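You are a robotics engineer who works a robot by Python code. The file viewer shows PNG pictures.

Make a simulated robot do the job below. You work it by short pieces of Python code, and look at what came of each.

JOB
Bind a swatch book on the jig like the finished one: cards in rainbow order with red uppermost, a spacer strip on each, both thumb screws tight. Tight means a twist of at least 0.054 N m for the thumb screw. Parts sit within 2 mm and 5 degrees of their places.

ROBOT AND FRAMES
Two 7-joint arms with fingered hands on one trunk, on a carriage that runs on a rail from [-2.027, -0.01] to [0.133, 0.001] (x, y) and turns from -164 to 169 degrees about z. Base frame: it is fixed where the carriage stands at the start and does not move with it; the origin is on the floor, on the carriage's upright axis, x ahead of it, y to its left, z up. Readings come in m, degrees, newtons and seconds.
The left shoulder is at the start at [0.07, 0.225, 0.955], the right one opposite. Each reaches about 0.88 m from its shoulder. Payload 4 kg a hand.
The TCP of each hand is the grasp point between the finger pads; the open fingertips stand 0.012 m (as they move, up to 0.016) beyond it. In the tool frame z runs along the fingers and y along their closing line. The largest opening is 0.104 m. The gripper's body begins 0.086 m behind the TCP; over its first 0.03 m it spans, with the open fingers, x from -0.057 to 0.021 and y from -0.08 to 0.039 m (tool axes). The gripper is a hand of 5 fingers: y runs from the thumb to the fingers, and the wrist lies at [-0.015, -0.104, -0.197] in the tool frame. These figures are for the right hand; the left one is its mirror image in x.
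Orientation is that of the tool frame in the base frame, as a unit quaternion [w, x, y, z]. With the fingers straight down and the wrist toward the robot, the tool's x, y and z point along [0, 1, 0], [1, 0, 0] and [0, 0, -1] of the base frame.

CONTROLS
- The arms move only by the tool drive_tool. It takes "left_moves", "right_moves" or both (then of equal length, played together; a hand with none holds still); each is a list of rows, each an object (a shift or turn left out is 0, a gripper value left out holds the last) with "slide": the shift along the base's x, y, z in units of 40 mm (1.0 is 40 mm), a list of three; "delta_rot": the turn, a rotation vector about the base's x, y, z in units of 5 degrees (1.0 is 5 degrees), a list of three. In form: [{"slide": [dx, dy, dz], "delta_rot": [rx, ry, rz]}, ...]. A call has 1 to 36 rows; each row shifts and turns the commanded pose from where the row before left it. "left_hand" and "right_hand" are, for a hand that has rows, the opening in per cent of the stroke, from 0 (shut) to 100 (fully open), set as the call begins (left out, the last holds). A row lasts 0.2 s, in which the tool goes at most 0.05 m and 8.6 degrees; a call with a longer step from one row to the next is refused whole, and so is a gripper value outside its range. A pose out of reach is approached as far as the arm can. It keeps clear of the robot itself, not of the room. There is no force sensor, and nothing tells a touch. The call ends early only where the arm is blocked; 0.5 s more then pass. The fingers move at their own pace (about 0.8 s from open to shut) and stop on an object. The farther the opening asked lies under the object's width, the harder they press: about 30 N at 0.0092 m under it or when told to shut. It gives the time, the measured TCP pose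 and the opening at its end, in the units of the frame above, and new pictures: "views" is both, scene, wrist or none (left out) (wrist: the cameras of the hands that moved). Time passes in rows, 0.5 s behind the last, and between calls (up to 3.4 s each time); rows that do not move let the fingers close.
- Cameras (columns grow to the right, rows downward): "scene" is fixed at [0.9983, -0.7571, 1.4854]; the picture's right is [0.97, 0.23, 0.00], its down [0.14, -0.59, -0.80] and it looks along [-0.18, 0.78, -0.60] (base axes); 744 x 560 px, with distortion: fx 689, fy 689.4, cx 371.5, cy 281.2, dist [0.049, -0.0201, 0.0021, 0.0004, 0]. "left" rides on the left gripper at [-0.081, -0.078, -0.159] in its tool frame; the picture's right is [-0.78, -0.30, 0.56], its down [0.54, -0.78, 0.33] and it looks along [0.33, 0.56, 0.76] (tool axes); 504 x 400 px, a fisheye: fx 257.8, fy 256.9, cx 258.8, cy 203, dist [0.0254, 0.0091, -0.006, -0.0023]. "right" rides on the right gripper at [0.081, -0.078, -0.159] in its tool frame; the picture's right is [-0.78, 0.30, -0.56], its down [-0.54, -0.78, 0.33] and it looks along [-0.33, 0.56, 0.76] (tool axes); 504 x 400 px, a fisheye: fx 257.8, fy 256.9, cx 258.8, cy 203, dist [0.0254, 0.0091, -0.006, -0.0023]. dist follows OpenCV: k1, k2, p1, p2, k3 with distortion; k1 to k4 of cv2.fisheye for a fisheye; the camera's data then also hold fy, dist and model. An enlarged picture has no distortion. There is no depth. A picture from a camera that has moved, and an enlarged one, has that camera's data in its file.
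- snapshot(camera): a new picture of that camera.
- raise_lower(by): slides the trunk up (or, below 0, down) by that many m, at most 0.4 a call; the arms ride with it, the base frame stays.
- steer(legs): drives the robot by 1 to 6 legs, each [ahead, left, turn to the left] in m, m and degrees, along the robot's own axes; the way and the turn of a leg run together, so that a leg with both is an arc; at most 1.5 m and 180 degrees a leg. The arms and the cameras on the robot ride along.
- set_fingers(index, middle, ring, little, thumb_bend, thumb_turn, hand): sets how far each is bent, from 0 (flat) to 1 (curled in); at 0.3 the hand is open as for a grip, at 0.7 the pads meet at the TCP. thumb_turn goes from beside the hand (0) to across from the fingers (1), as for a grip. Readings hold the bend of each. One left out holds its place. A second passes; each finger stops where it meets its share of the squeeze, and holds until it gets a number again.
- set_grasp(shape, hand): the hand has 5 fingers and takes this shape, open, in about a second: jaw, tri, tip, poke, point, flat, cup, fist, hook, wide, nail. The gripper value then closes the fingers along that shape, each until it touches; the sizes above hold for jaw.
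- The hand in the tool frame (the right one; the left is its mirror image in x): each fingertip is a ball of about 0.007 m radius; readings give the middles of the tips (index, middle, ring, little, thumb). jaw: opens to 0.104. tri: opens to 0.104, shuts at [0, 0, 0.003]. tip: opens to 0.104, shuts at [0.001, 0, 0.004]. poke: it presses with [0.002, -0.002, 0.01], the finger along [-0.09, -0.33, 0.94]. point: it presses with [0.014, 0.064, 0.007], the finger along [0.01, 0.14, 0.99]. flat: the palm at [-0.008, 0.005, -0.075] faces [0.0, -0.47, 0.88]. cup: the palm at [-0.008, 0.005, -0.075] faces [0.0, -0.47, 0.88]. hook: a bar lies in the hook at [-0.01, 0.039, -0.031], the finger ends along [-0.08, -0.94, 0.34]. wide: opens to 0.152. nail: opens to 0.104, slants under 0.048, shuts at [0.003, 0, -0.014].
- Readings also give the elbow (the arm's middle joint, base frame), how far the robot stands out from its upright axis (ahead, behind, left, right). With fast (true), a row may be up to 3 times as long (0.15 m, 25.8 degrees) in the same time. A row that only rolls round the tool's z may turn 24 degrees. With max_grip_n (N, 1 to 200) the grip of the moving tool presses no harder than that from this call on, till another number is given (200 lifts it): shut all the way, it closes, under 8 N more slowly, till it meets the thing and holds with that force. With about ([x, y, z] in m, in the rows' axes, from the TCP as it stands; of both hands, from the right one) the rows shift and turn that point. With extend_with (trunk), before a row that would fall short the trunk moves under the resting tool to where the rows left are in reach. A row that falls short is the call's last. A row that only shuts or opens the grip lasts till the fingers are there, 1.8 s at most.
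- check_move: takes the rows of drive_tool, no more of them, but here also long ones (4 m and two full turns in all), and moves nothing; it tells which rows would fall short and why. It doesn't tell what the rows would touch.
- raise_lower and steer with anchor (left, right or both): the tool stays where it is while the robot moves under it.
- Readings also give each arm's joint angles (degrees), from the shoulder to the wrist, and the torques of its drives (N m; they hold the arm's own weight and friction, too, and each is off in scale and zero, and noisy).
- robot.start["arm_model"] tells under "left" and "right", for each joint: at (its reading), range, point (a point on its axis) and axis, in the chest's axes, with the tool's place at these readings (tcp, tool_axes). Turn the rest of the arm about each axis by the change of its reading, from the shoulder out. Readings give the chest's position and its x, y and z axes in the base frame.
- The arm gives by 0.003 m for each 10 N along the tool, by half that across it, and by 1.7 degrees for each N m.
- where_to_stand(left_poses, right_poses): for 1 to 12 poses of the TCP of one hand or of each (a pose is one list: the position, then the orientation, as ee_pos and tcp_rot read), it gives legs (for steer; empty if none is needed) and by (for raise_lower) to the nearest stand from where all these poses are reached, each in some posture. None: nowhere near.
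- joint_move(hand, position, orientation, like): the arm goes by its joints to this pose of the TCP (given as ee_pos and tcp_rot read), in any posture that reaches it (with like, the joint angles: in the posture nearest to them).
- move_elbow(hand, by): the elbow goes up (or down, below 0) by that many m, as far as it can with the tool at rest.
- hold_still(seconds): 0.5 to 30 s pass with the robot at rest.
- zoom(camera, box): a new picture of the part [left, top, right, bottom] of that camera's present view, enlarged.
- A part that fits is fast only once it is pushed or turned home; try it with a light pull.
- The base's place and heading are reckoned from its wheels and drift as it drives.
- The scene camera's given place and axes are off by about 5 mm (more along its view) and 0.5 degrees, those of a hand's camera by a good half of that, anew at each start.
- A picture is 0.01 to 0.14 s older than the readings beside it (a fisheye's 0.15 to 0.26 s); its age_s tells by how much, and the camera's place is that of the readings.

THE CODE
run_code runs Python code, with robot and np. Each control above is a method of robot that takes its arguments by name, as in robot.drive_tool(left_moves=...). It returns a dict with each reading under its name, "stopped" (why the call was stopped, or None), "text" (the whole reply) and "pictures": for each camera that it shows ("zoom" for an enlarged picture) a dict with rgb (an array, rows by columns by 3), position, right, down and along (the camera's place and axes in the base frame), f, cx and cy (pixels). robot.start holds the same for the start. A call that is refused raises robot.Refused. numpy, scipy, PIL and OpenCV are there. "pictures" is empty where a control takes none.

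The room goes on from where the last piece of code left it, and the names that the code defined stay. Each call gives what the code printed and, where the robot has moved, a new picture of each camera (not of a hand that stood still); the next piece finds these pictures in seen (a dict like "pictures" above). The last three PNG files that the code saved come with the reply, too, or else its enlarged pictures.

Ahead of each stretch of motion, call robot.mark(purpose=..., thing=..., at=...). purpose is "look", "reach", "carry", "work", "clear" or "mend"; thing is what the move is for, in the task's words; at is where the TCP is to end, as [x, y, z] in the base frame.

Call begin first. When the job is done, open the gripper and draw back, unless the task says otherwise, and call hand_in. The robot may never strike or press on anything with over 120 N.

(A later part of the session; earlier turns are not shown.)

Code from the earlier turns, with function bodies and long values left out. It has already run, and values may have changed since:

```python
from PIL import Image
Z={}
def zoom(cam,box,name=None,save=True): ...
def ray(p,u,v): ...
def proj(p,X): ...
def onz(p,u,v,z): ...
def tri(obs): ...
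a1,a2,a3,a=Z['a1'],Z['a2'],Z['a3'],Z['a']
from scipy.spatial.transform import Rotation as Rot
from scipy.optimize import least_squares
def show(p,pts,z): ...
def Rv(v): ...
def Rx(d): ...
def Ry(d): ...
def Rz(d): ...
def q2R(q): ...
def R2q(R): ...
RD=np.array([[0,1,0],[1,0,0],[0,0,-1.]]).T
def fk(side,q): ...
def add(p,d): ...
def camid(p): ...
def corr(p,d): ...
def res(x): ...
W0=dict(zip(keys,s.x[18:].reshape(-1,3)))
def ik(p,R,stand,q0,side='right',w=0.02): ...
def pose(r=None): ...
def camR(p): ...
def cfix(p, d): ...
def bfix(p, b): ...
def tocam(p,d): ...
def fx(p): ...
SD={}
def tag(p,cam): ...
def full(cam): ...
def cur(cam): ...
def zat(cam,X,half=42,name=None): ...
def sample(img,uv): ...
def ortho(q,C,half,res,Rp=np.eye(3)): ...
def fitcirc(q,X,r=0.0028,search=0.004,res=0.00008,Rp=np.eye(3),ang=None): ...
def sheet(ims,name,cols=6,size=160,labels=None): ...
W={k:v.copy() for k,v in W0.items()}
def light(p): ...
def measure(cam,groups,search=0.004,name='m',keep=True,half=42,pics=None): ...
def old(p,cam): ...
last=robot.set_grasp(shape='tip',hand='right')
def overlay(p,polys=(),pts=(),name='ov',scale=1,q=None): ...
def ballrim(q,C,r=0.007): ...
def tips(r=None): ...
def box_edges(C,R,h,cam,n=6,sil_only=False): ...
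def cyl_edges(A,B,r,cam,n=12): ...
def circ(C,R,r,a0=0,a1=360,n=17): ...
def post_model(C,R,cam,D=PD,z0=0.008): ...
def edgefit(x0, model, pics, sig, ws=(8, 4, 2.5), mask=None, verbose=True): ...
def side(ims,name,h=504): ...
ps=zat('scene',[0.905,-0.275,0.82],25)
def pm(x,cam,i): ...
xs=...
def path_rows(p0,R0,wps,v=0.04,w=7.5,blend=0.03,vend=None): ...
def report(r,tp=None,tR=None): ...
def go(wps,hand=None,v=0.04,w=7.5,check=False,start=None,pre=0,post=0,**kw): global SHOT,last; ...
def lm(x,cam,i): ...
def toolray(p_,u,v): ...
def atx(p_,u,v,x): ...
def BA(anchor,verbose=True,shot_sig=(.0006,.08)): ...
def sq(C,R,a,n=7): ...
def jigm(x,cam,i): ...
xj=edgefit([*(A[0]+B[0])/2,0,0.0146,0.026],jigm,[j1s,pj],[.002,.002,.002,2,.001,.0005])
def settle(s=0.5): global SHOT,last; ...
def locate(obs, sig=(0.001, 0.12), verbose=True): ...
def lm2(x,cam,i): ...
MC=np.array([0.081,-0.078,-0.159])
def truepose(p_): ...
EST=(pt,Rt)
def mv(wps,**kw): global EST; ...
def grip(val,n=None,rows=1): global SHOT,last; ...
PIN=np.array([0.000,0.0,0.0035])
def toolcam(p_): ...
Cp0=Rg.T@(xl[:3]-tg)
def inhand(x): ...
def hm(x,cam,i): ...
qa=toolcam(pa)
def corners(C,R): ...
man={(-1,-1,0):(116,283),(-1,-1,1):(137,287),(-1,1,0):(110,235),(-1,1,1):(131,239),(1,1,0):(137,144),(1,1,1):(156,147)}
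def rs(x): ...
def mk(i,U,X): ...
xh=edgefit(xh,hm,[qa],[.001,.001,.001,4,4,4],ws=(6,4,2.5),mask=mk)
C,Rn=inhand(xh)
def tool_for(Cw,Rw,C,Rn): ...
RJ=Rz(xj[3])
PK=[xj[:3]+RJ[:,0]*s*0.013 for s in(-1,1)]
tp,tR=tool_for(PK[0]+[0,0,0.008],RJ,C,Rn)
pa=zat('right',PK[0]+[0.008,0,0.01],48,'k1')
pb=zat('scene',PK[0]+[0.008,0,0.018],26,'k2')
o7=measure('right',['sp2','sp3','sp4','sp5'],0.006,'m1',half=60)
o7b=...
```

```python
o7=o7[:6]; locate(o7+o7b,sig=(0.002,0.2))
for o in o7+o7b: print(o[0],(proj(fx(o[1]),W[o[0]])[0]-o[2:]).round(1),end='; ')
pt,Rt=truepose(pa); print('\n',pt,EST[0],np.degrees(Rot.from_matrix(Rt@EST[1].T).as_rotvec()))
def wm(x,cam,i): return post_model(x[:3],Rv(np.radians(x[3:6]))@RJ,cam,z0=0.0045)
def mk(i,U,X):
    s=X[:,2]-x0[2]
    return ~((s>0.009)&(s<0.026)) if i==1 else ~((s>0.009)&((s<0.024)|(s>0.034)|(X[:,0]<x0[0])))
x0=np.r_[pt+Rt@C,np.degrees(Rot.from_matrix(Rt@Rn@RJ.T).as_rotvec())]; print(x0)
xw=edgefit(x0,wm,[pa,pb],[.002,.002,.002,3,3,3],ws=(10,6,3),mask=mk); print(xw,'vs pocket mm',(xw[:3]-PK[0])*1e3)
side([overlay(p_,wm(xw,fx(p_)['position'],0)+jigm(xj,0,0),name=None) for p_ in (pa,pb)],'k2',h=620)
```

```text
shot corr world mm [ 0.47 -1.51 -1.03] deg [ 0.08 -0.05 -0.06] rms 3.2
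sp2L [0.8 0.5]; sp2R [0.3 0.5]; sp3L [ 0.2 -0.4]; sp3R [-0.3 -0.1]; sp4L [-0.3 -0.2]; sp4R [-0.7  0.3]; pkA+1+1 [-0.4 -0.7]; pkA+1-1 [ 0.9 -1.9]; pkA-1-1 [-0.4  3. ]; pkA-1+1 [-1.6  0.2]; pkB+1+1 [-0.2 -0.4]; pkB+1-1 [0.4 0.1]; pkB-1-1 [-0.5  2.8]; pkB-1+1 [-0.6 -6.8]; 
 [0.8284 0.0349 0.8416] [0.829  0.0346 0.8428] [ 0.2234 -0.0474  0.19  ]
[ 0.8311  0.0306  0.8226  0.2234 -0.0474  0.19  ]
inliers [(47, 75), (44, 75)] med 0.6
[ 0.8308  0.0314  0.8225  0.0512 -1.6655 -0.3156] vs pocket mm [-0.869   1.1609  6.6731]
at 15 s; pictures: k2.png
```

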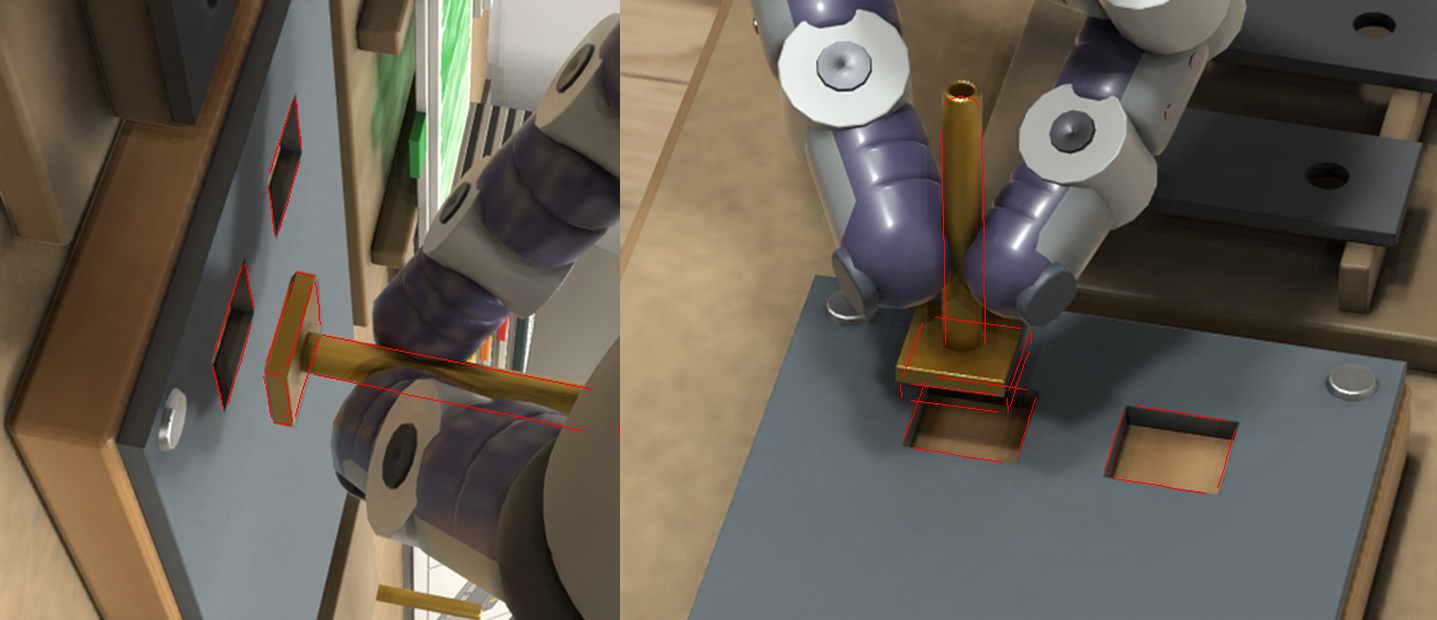

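```python
def rs(x):
    Rw=Rv(np.radians(x[3:6]))@RJ; cs=corners(x[:3],Rw); qb=fx(pb); q=fx(pa)
    r=[proj(qb,cs[k])[0]-v for k,v in {(-1,-1,1):(252,334),(1,-1,1):(350,346),(-1,-1,0):(252,346),(1,-1,0):(349,360)}.items()]
    r.append(proj(qb,x[:3]+Rw[:,2]*0.0434)[0]-[311,81])
    r+=[proj(q,cs[k])[0]-v for k,v in {(1,1,0):(241,222),(-1,1,0):(215,301),(-1,-1,0):(221,343),(1,1,1):(256,224),(-1,1,1):(232,305),(-1,-1,1):(238,346)}.items()]
    return np.concatenate(r)
s=least_squares(rs,xw,x_scale=[.001]*3+[1]*3); x0=s.x; print(x0,s.fun.round(1))
xw=edgefit(x0,wm,[pa,pb],[.001,.001,.001,2,2,2],ws=(4,2.5),mask=mk); print(xw,'vs pocket mm',(xw[:3]-PK[0])*1e3)
side([overlay(p_,wm(xw,fx(p_)['position'],0)+jigm(xj,0,0),name=None) for p_ in (pa,pb)],'k2',h=620)
print('in hand',Rt.T@(xw[:3]-pt),C)
```

```text
[ 0.8296  0.0342  0.8229  1.1658 -0.6468  0.2024] [-0.6 -2.3 -0.1 -0.5 -0.5  2.1  0.9  1.9 -0.5 -0.4 -2.2 -3.5 -1.2  1.3 -1.2  0.3  2.3 -1.7  2.2  1.4  0.9  1.2]
inliers [(47, 75), (59, 75)] med 0.47
[ 0.8296  0.034   0.823   0.9524 -0.5524  0.1612] vs pocket mm [-2.09    3.722   7.1131]
in hand [ 0.0147 -0.001   0.0115] [0.0131 0.0004 0.0145]
at 15 s; pictures: k2.png
```

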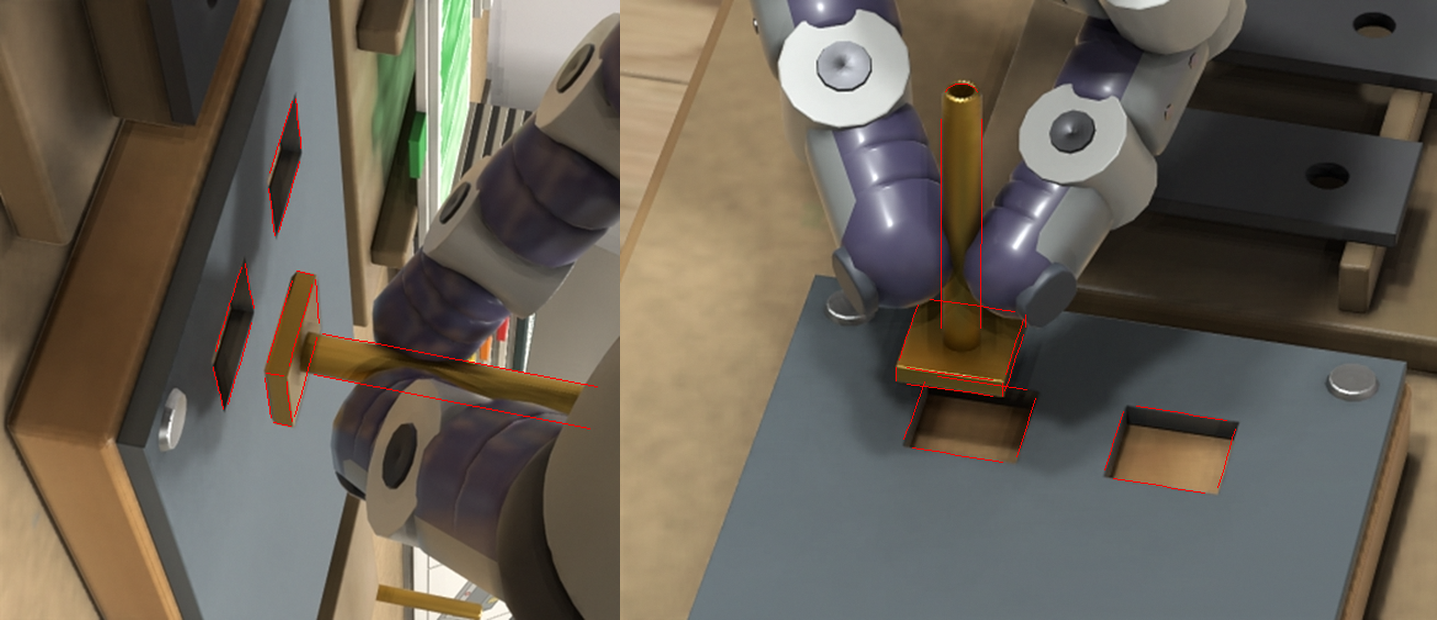

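```python
def shifted(Cnow,Rnow,Cto,Rto,base=None):
    p0,R0=base or EST; dR=Rto@Rnow.T; return Cto+dR@(p0-Cnow),dR@R0
EST=(pt,Rt)
Rw=Rv(np.radians(xw[3:6]))@RJ
tp,tR=shifted(xw[:3],Rw,PK[0]+[0,0,0.0012],RJ)
mv([(tp,tR,0.004)],post=2)
def look_post(k,x0,h=None,mk=mk):
    global pa,pb
    pa=zat('right',PK[k]+[0.008*(1-2*k),0,0.008],48); pb=zat('scene',PK[k]+[0.008*(1-2*k),0,0.018],26)
def locate_edges(p_,lines,ws=(8,4,2.5),sig=(0.001,0.1),mask=None):
    SD[p_['shot']]=SD.get(p_['shot'],np.zeros(6)); q=fx(p_); c0=q['position']
    def m(x,cam,i): Rr=Rv(np.radians(x[3:])); return [(l-c0)@Rr.T+c0+x[:3] for l in lines]
    x=edgefit(np.zeros(6),m,[p_],[sig[0]]*3+[sig[1]]*3,ws=ws,mask=mask)
    Rr=Rv(np.radians(x[3:])); Rc=camR(q)
    SD[p_['shot']]=SD[p_['shot']]+np.r_[Rc.T@(-Rr.T@x[:3]),Rc.T@(-np.radians(x[3:]))]
    return x
def set_from_tool(p_,pt,Rt):
    # start value: camera pose that follows from a tool pose
    SD.pop(p_['shot'],None); q=fx(p_); t=toolcam(p_); Rn_=Rt@camR(t); pn=pt+Rt@t['position']; Rc=camR(q)
    SD[p_['shot']]=np.r_[Rc.T@(pn-q['position']),Rot.from_matrix(Rc.T@Rn_).as_rotvec()]
look_post(0,None); set_from_tool(pa,*EST)
x0=np.r_[PK[0]+[0,0,0.0012],0,0,0]
side([overlay(p_,wm(x0,fx(p_)['position'],0)+jigm(xj,0,0),name=None) for p_ in (pa,pb)],'k2',h=620)
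side([Image.fromarray(p_['rgb']) for p_ in (pa,pb)],'k3',h=620)
```

```text
t16.1 pos [0.8308 0.0325 0.8373] err mm [0.2 1.  1.6] deg [-0.14  0.2   0.31] w 0.0008 stopped None 
 q [107.6, 21.6, -120.5, 78.0, -125.1, 108.7, -122.7] chest z 0.9545 tips [0.0009, 0.0075, 0.0041] [0.0008, -0.0087, 0.0026]
at 16 s; pictures: scene, right, k2.png, k3.png
```

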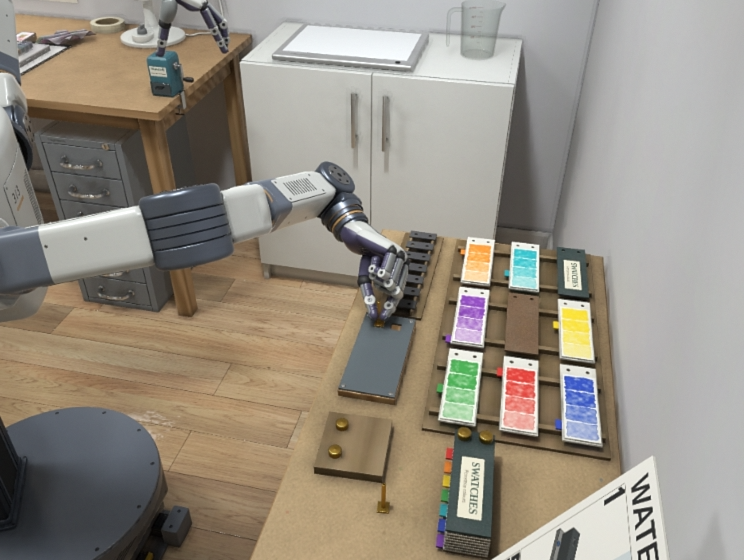

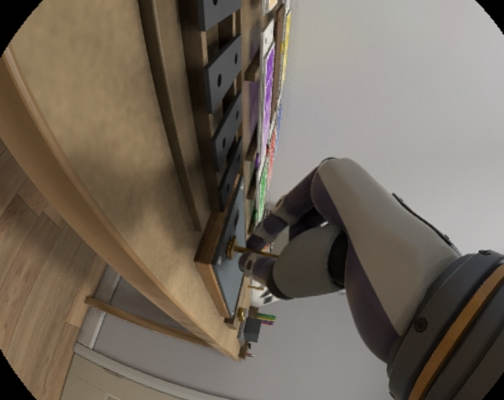

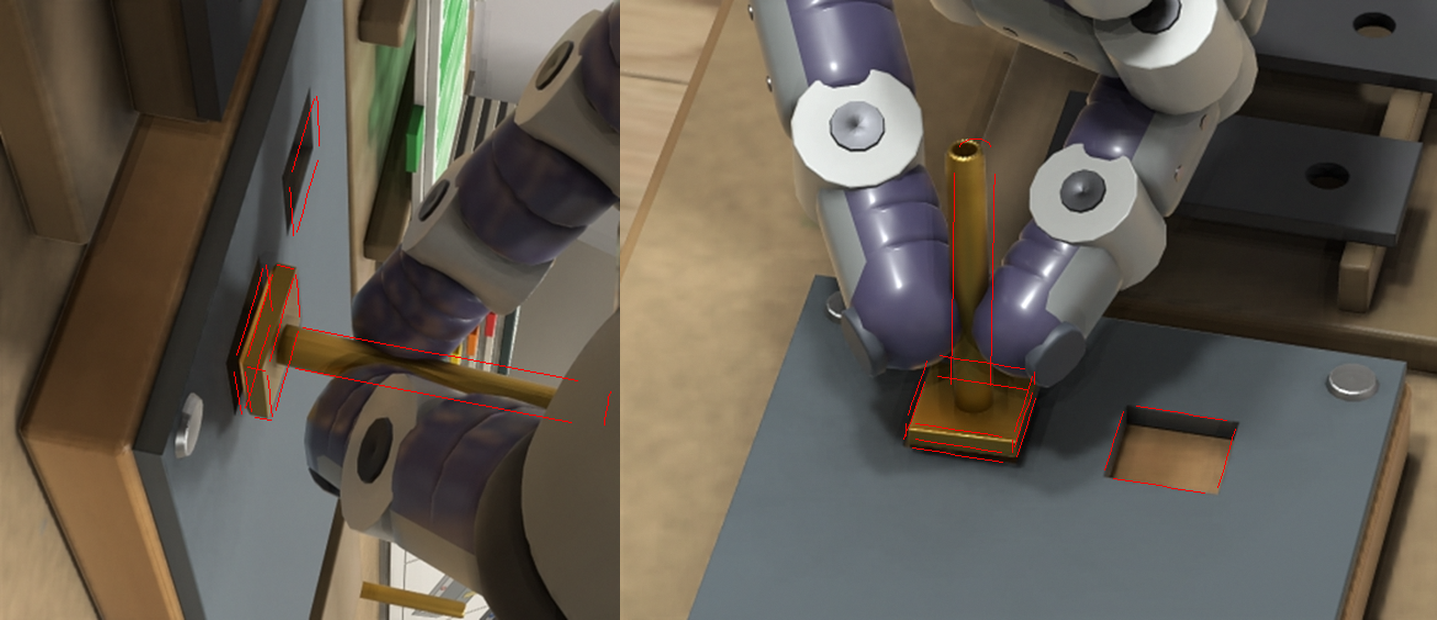

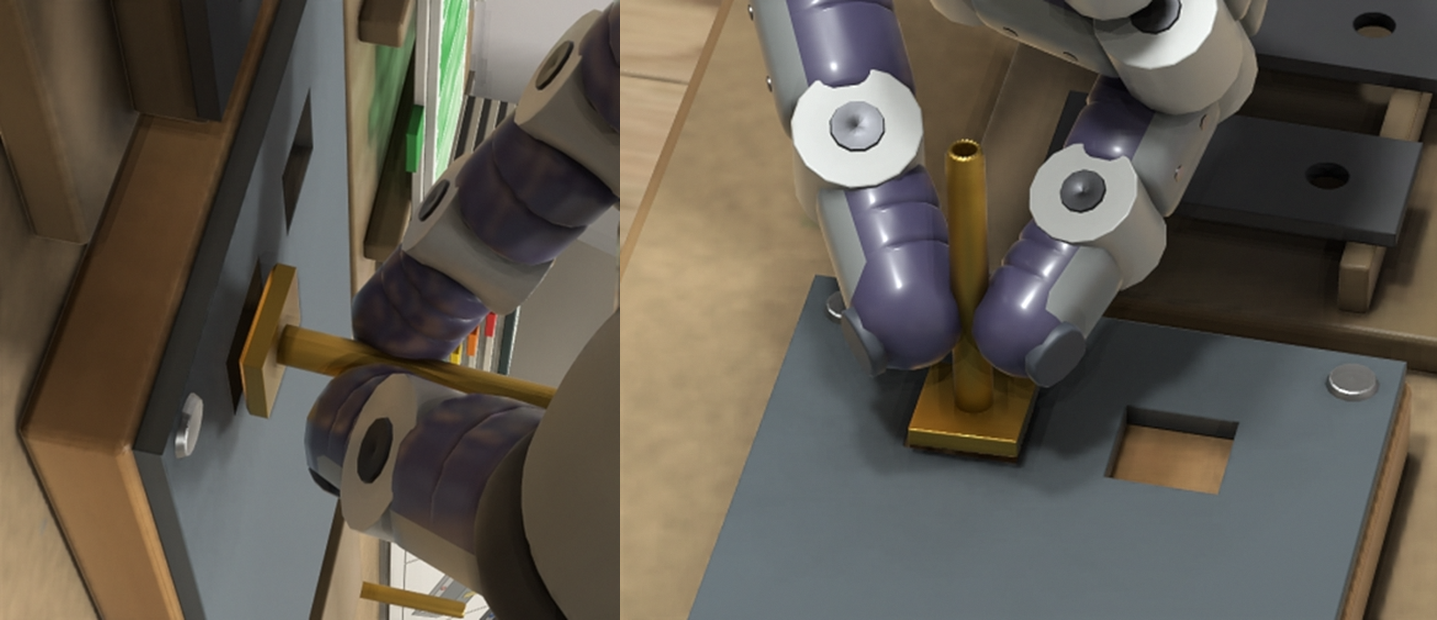

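```python
o7=measure('right',['sp2','sp3','sp4'],0.006,'m1',half=60)
sc=504/620
o7b=[('pkB+1+1',pa,310*sc,87*sc),('pkB+1-1',pa,313*sc,147*sc),('pkB-1-1',pa,288*sc,231*sc),('pkB-1+1',pa,282*sc,178*sc),('pkA-1-1',pa,234*sc,412*sc),('pkA-1+1',pa,227*sc,360*sc)]
locate(o7+o7b,sig=(0.002,0.2))
print(locate_edges(pa,jigm(xj,0,0)[4:],ws=(3,2),sig=(0.0003,0.05)))
x0=np.r_[PK[0]+[0,0,0.0018],0,-1.5,0]
xw=edgefit(x0,wm,[pa,pb],[.001,.001,.001,2,2,2],ws=(8,4,2.5),mask=mk); print(xw,'vs pocket mm',(xw[:3]-PK[0])*1e3)
side([overlay(p_,wm(xw,fx(p_)['position'],0)+jigm(xj,0,0),name=None) for p_ in (pa,pb)],'k2',h=620)
pt,Rt=truepose(pa); print(pt-EST[0])
```

```text
shot corr world mm [-0.99 -1.08 -0.22] deg [ 0.13 -0.21 -0.06] rms 17.03
inliers [(27, 28)] med 0.33
[-0.     -0.     -0.      0.0082  0.0076 -0.0036]
inliers [(47, 75), (62, 75)] med 0.52
[ 0.8325  0.0287  0.8175  0.0434 -2.5362  0.3288] vs pocket mm [ 0.7803 -1.5452  1.6418]
[ 0.     -0.0008  0.0011]
at 16 s; pictures: m1.png, k2.png
```

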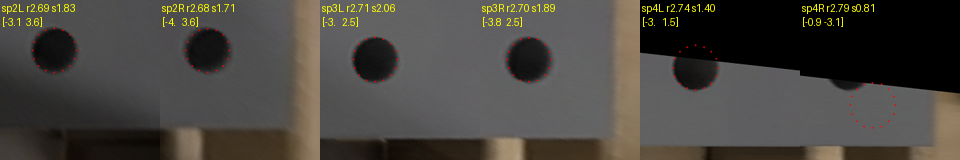

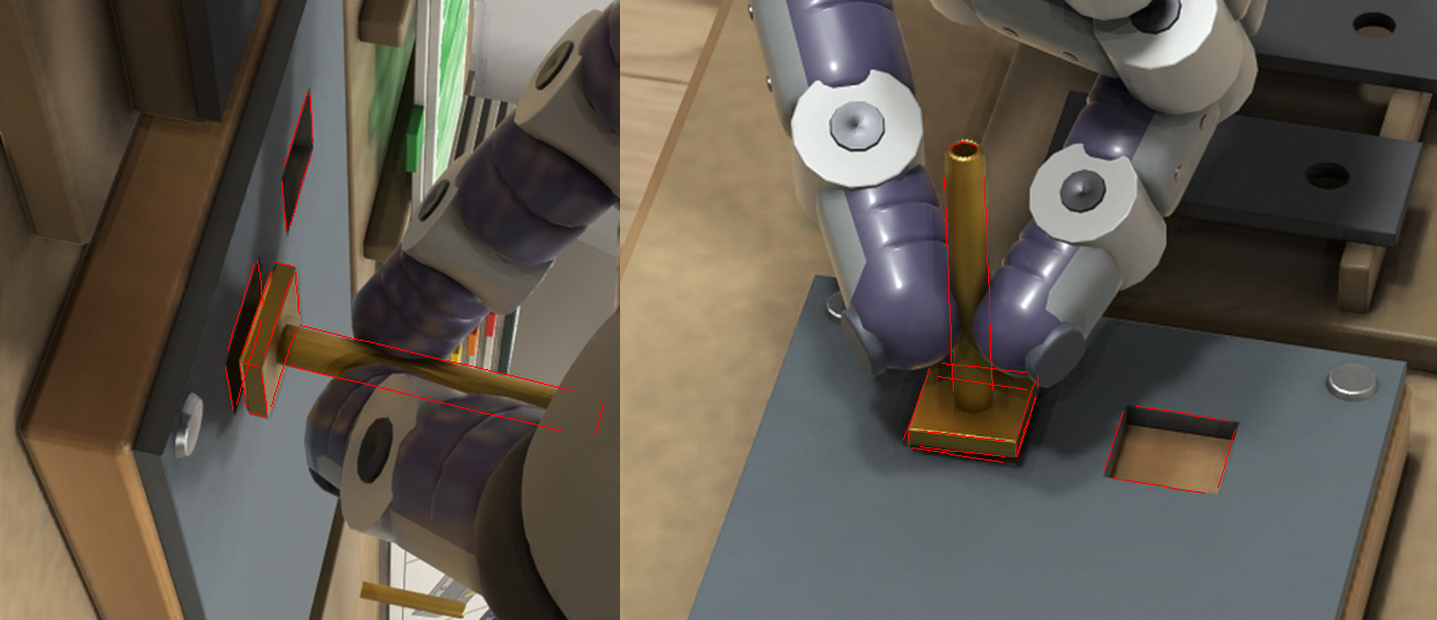

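```python
locate(o7[:4]+o7b,sig=(0.002,0.2))
print(locate_edges(pa,jigm(xj,0,0)[4:],ws=(3,2),sig=(0.0003,0.05)))
xw=edgefit(xw,wm,[pa,pb],[.001,.001,.001,2,2,2],ws=(4,2.5),mask=mk); print(xw,'vs pocket mm',(xw[:3]-PK[0])*1e3)
pt,Rt=truepose(pa); print(pt-EST[0])
Rw=Rv(np.radians(xw[3:6]))@RJ
tp,tR=shifted(xw[:3],Rw,PK[0]+[0,0,0.0007],RJ)
mv([(tp,tR,0.002)],post=2)
look_post(0,None); set_from_tool(pa,*EST)
o7=measure('right',['sp2','sp3'],0.006,'m1',half=60); locate(o7,sig=(0.001,0.1))
print(locate_edges(pa,jigm(xj,0,0)[4:],ws=(6,3,2),sig=(0.0006,0.1)))
x0=np.r_[PK[0]+[0,0,0.0008],0,0,0]
xw=edgefit(x0,wm,[pa,pb],[.001,.001,.001,2,2,2],ws=(8,4,2.5),mask=mk); print(xw,'vs pocket mm',(xw[:3]-PK[0])*1e3)
side([overlay(p_,wm(xw,fx(p_)['position'],0)+jigm(xj,0,0),name=None) for p_ in (pa,pb)],'k2',h=620)
side([Image.fromarray(p_['rgb']) for p_ in (pa,pb)],'k3',h=620)
```

```text
shot corr world mm [-0.75 -0.98 -0.35] deg [ 0.14 -0.28 -0.15] rms 2.32
inliers [(27, 28)] med 0.22
[-0.     -0.0001 -0.      0.0094  0.0072 -0.0069]
inliers [(47, 75), (61, 75)] med 0.51
[ 0.8325  0.0288  0.8175  0.0217 -2.5658  0.4124] vs pocket mm [ 0.7839 -1.4982  1.6094]
[ 0.     -0.0008  0.001 ]
t16.8 pos [0.8321 0.0339 0.8355] err mm [1.4 0.9 0.7] deg [-0.15  0.12  0.05] w 0.0008 stopped None 
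 q [107.3, 21.0, -119.9, 75.8, -123.4, 108.5, -124.9] chest z 0.9545 tips [0.0009, 0.0075, 0.0041] [0.0008, -0.0087, 0.0026]
shot corr world mm [ 0.23 -0.96 -0.49] deg [ 0.01 -0.39 -0.05] rms 1.13
inliers [(28, 28)] med 0.29
[ 0.0001 -0.0001  0.0001  0.0186  0.0229 -0.0004]
inliers [(45, 75), (53, 75)] med 0.49
[ 0.8317  0.03    0.8165 -0.2315 -0.0378 -0.9788] vs pocket mm [ 0.0188 -0.2193  0.6122]
at 17 s; pictures: scene, m1.png, k2.png, k3.png
```

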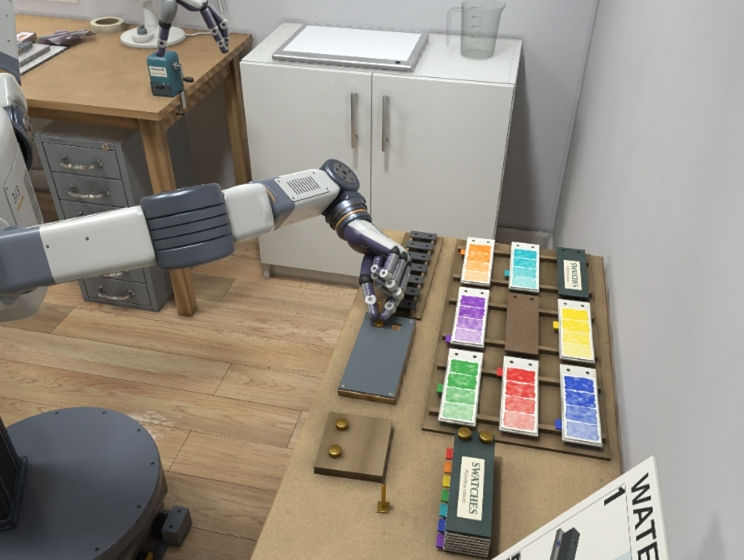

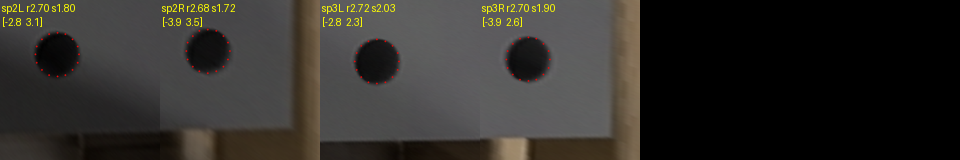

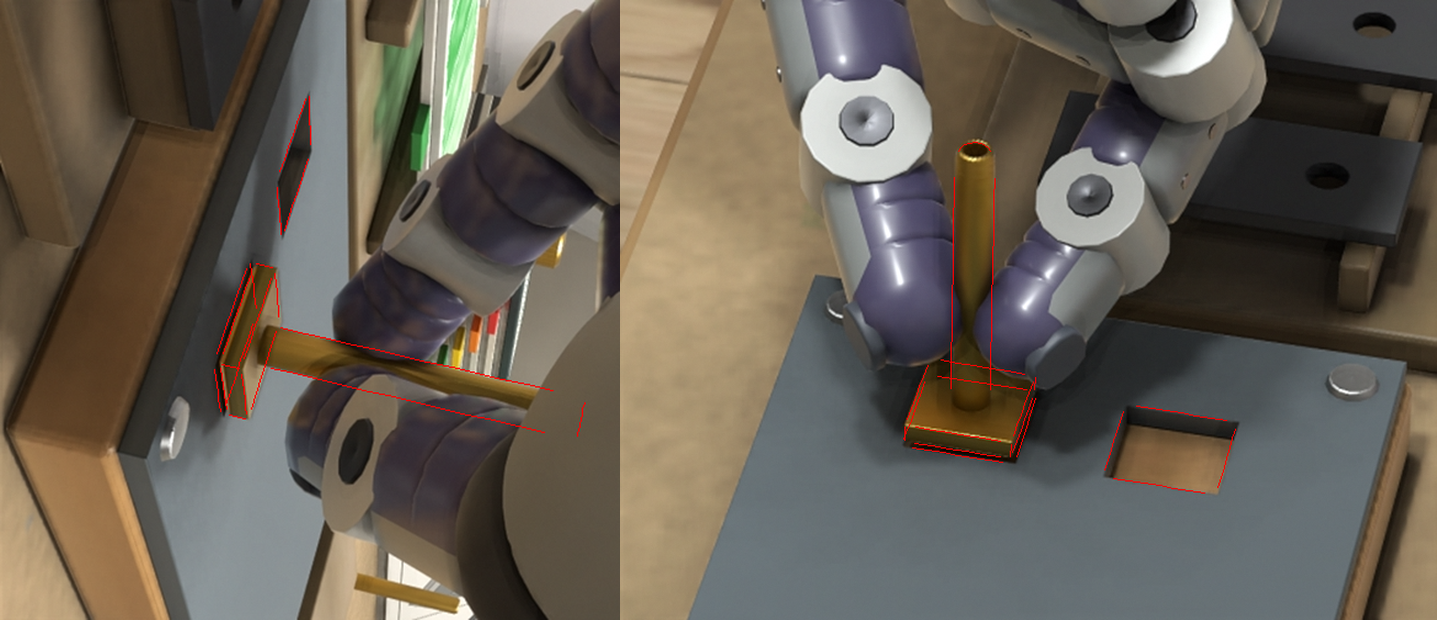

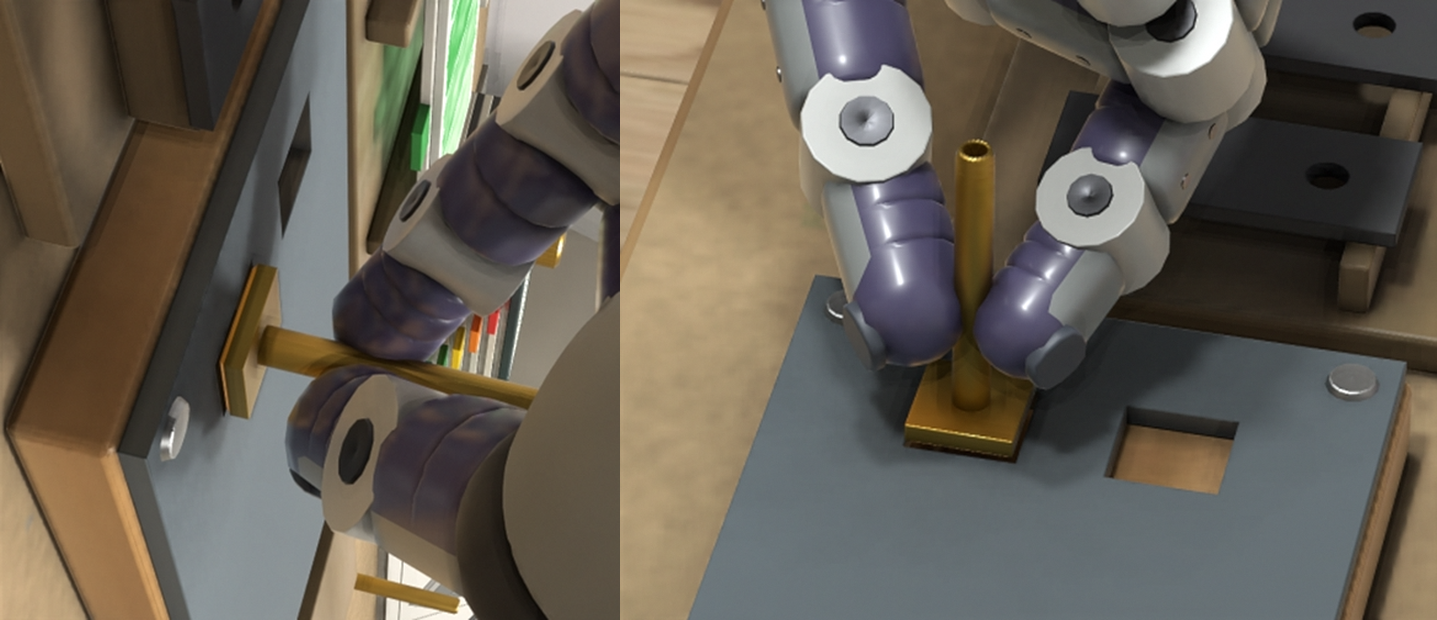

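```python
tp,tR=shifted(xw[:3],np.eye(3),xw[:3]+[0,0.0001,-0.0034],Rz(0.5))
mv([(tp,tR,0.0015)],post=1)
look_post(0,None)
side([Image.fromarray(p_['rgb']) for p_ in (pa,pb)],'k3',h=620)
```

```text
t17.9 pos [0.8317 0.0331 0.8312] err mm [ 1.   0.  -0.2] deg [0.01 0.1  0.21] w 0.0008 stopped None 
 q [107.1, 21.2, -120.1, 76.3, -123.7, 108.1, -124.7] chest z 0.9545 tips [0.0009, 0.0075, 0.0041] [0.0008, -0.0087, 0.0026]
at 18 s; pictures: scene, right, k3.png
```

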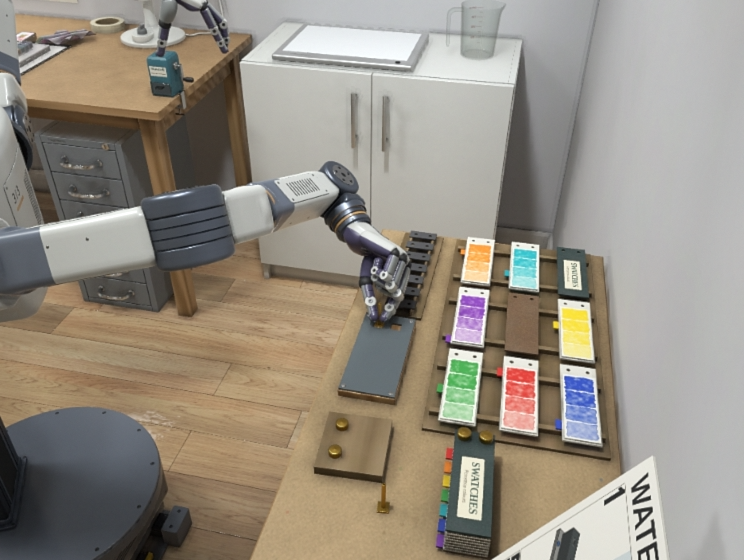

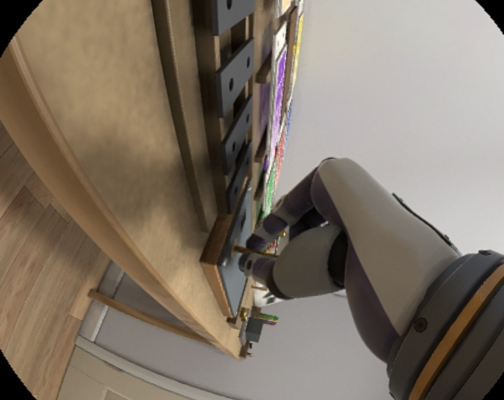

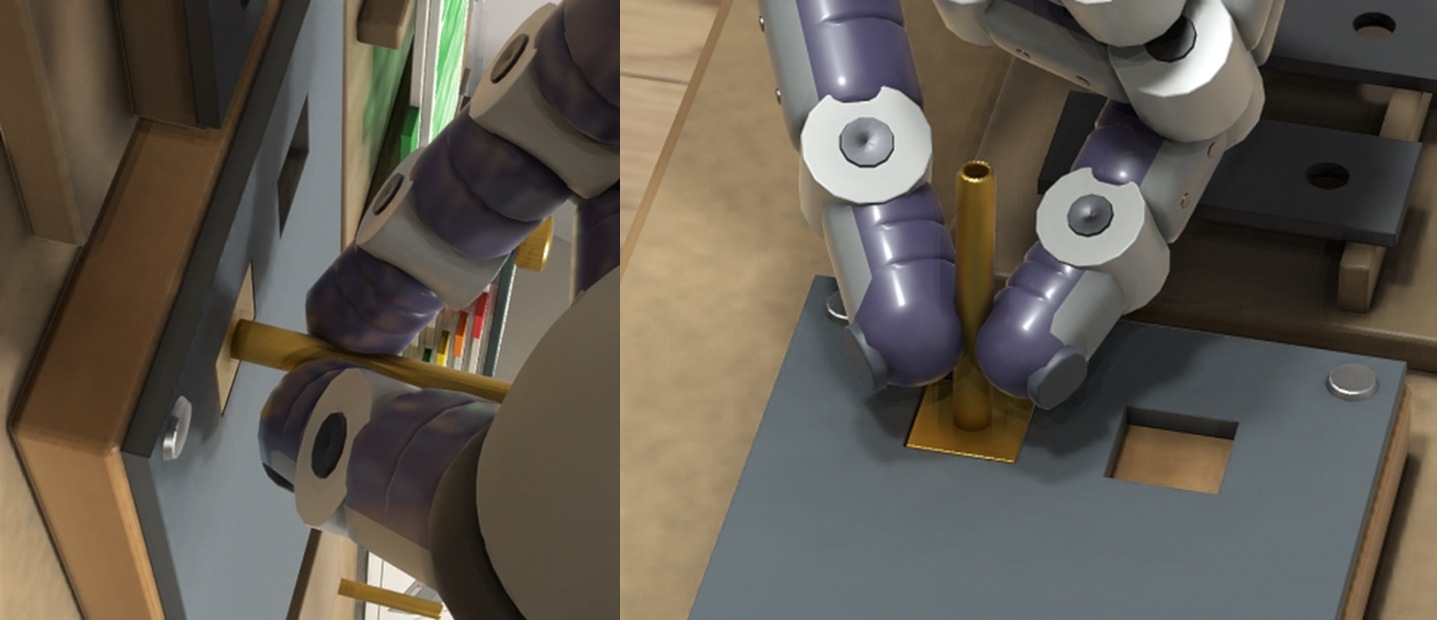

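```python
xs=edgefit(xs+np.r_[0,0.0008,0.0034,0,0,0,0,0,0],pm,[ps,old(Z['g'],'right'),old(a3,'left')],[.002,.002,.002,5,.0002,.0002,.001,.0001,.0002],ws=(10,5,3)); print(xs)
gp=xs[:3]+[0,0,0.036]; Rg=Rz(xs[3]-35)@RD; PIN=np.array([0.0005,0,0.0035]); tg=gp-Rg@PIN
p0,R0=EST
wps=[(p0-R0[:,2]*0.02+[0,0,0.012],R0,0.012),(p0+[0.005,0.02,0.07],Rx(12)@R0),([0.875,-0.16,0.91],Rz(-12)@Rx(-8)@RD),(tg+[0,0,0.045],Rg),(tg+[0,0,0.02],Rg,0.015)]
mv(wps,check=True)
for yaw in(-35,35): print(yaw,ik(PK[1]+[0,0,0.04],Rz(yaw)@RD,(0.128,28.6,0.954),np.array(last['right_joint angles'])),ik(tg,Rz(yaw+8)@RD,(0.128,28.6,0.954),np.array(last['right_joint angles'])))
```

```text
inliers [(73, 75), (75, 75), (74, 75)] med 0.26
[ 0.9044 -0.2743  0.8008  8.0902  0.014   0.0029  0.0433  0.0025  0.0016]
16 every row is in reach
right fingertips at the last pose, as now bent (base frame): [[0.912, -0.277, 0.857], [0.9, -0.281, 0.92], [0.89, -0.294, 0.926], [0.885, -0.305, 0.932], [0.899, -0.27, 0.858]]
-35 (array([ 115.3687,   36.8145, -114.2032,   79.0281, -104.9936,   93.2963,  -79.0184]), np.float64(0.0003746815614302078), array([ 0.6154, -0.2059,  1.0678])) (array([ 111.3825,   76.5955, -102.2279,   83.3492, -118.6953,   81.2882, -117.9797]), np.float64(0.0006705022147015052), array([ 0.5347, -0.4061,  0.9857]))
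35 (array([ 104.0077,   55.7648,  -93.5058,   86.4412,  -98.6516,   65.0008, -153.0004]), np.float64(0.00021537817291739902), array([ 0.6036, -0.3043,  1.0031])) (array([ 151.1301,   81.3445, -147.    ,   87.2545,  -95.6155,   54.6509, -172.    ]), np.float64(67.68675675428592), array([ 0.4965, -0.4363,  1.0001]))
at 18 s; pictures: scene
```

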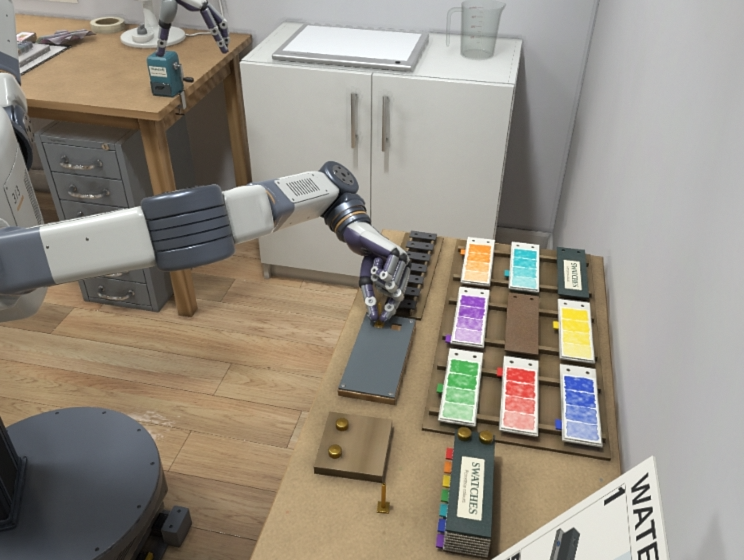

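```python
robot.mark(purpose='clear',thing='first post',at=wps[1][0].round(4).tolist())
mv(wps[:2],hand=20,pre=1)
pb=zat('scene',PK[0]+[0.008,0,0.018],26,'k1')
```

```text
t20.2 pos [0.838  0.0535 0.9028] err mm [2.3 0.4 1.4] deg [-0.11 -0.08  0.11] w 0.0211 stopped None 
 q [113.5, 23.1, -113.3, 74.3, -119.3, 106.1, -126.3] chest z 0.9545 tips [-0.0005, 0.0176, 0.0037] [0.0004, -0.0194, 0.0033]
at 20 s; pictures: scene, right, k1.png
```

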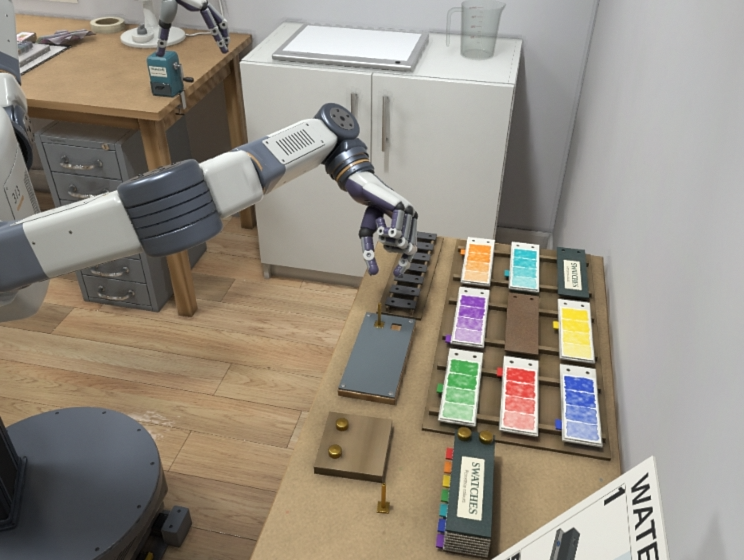

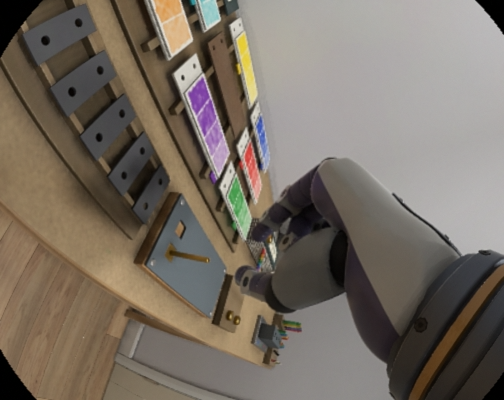

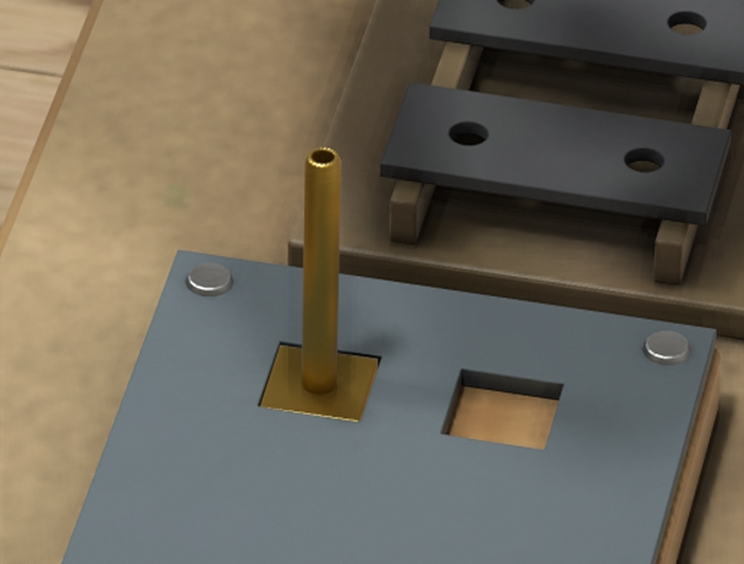

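```python
robot.mark(purpose='reach',thing='standing post',at=tg.round(4).tolist())
mv(wps[2:],post=2)
def stdpost(x,cam,i): return post_model(x[:3],Rz(x[3]),cam,z0=0.005)
pa=zat('right',xs[:3]+[0,0,0.025],45); pb=zat('scene',xs[:3]+[0,0,0.035],35); set_from_tool(pa,*EST)
T=EST[0]+np.array(last['right_fingertips'])@EST[1].T
side([overlay(p_,stdpost(xs,fx(p_)['position'],0)+[ballrim(fx(p_),T[i]) for i in(0,4)],name=None) for p_ in (pa,pb)],'k2',h=620)
```

```text
t23.1 pos [ 0.9066 -0.2724  0.8607] err mm [2.4 2.3 0.4] deg [-0.1  -0.06  0.09] w 0.0211 stopped None 
 q [114.6, 75.2, -103.5, 81.6, -117.8, 82.7, -119.6] chest z 0.9545 tips [-0.0005, 0.0176, 0.0037] [0.0004, -0.0194, 0.0033]
at 23 s; pictures: scene, right, k2.png
```

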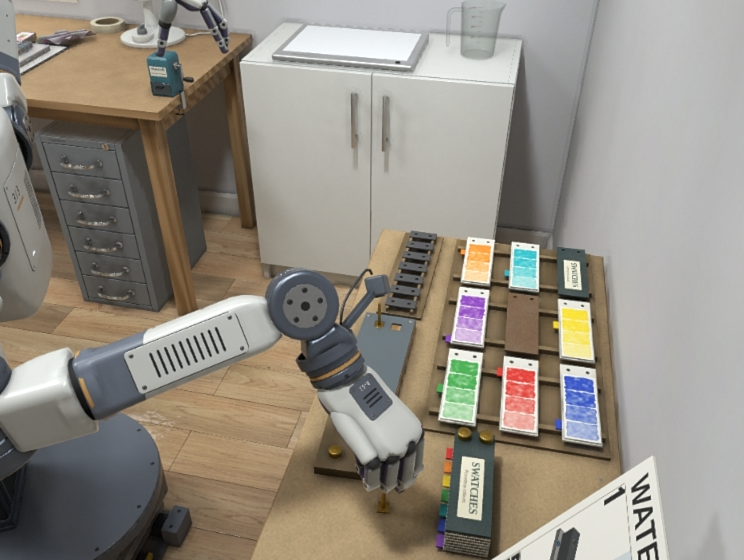

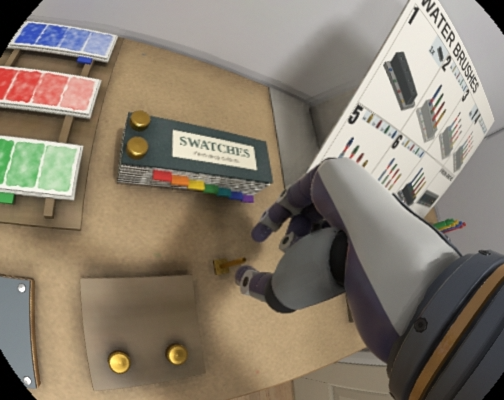

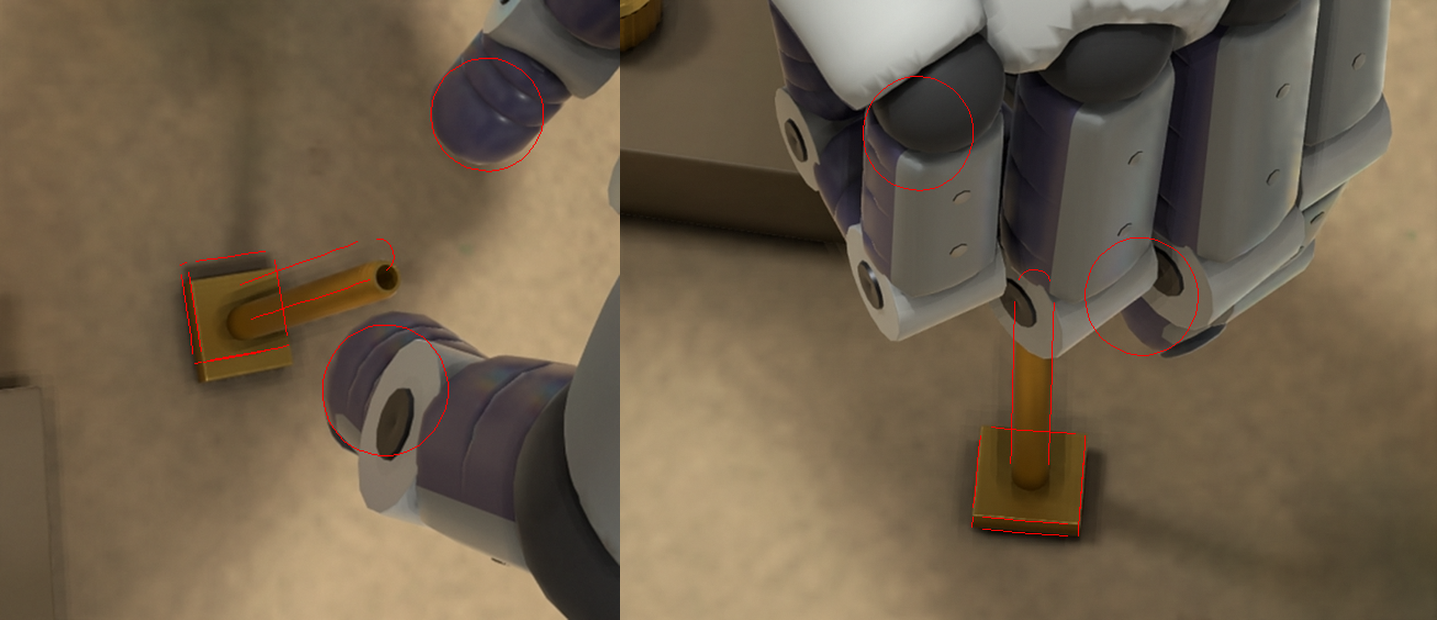

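```python
SD.pop(pa['shot'],None)
print(locate_edges(pa,stdpost(xs,fx(pa)['position'],0),ws=(14,6,3),sig=(0.001,0.08)))
pt,Rt=truepose(pa); print(pt,EST[0],pose()[0])
overlay(pa,stdpost(xs,fx(pa)['position'],0),name='k1')
PSCR=[zat('right',W0[k]+[0.004,-0.001,0.002],30) for k in('scr1','scr2')]
PBLK=zat('right',[0.85,-0.19,0.81],80,'k2')
pbk=zat('right',[0.975,-0.20,0.825],50,'k3')
```

```text
inliers [(70, 75)] med 0.38
[-0.0007  0.0012  0.0004  0.0027 -0.0026 -0.001 ]
[ 0.9068 -0.274   0.8612] [ 0.9042 -0.2747  0.8603] [ 0.9066 -0.2724  0.8607]
at 23 s; pictures: k1.png, k2.png, k3.png
```

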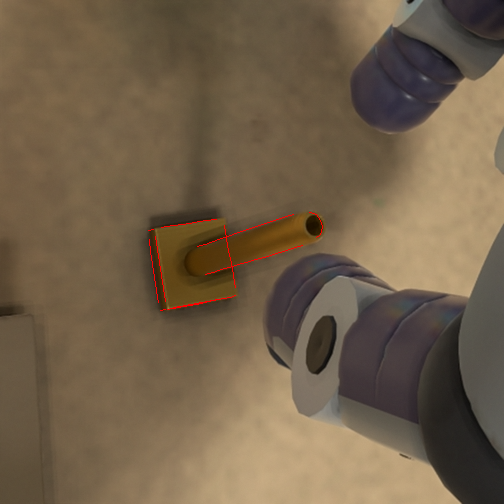

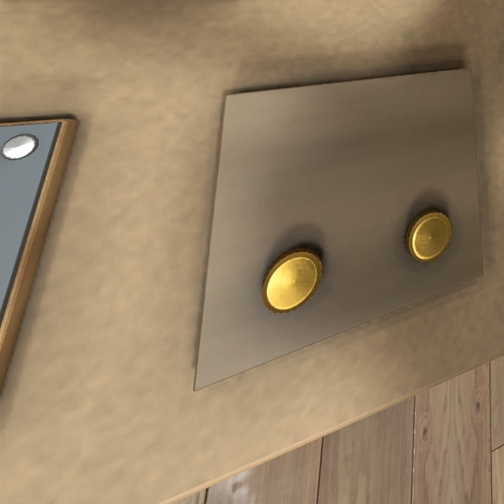

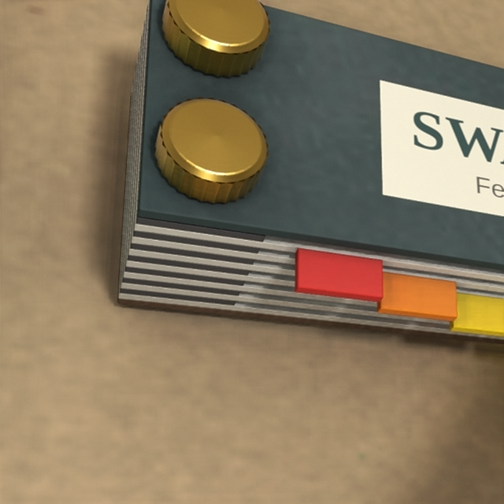

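```python
EST=(pt,Rt); PIN=np.array([0.0005,0.0005,0.0035]); tg=gp-Rg@PIN
mv([(tg+[0,0,0.012],Rg,0.008),(tg,Rg,0.008)],hand=13,post=2)
pa=zat('right',xs[:3]+[0,0,0.025],45)
print(locate_edges(pa,stdpost(xs,fx(pa)['position'],0),ws=(14,6,3),sig=(0.001,0.08)))
pt,Rt=truepose(pa); print(pt-tg)
T=pt+np.array(last['right_fingertips'])@Rt.T
overlay(pa,stdpost(xs,fx(pa)['position'],0)+[ballrim(fx(pa),T[i]) for i in(0,4)],[gp],name='k1',scale=1.4)
```

```text
t24.5 pos [ 0.9024 -0.2731  0.8401] err mm [-1.4  1.4 -0.2] deg [-0.16  0.04  0.09] w 0.0124 stopped None 
 q [112.6, 76.7, -104.0, 83.9, -118.6, 80.9, -117.6] chest z 0.9545 tips [0.0006, 0.0125, 0.0036] [-0.0001, -0.0145, 0.0029]
inliers [(56, 75)] med 0.53
[-0.0053  0.0003  0.0001 -0.0064 -1.448   0.0028]
[-0.0007  0.0007 -0.0007]
at 25 s; pictures: scene, right, k1.png
```

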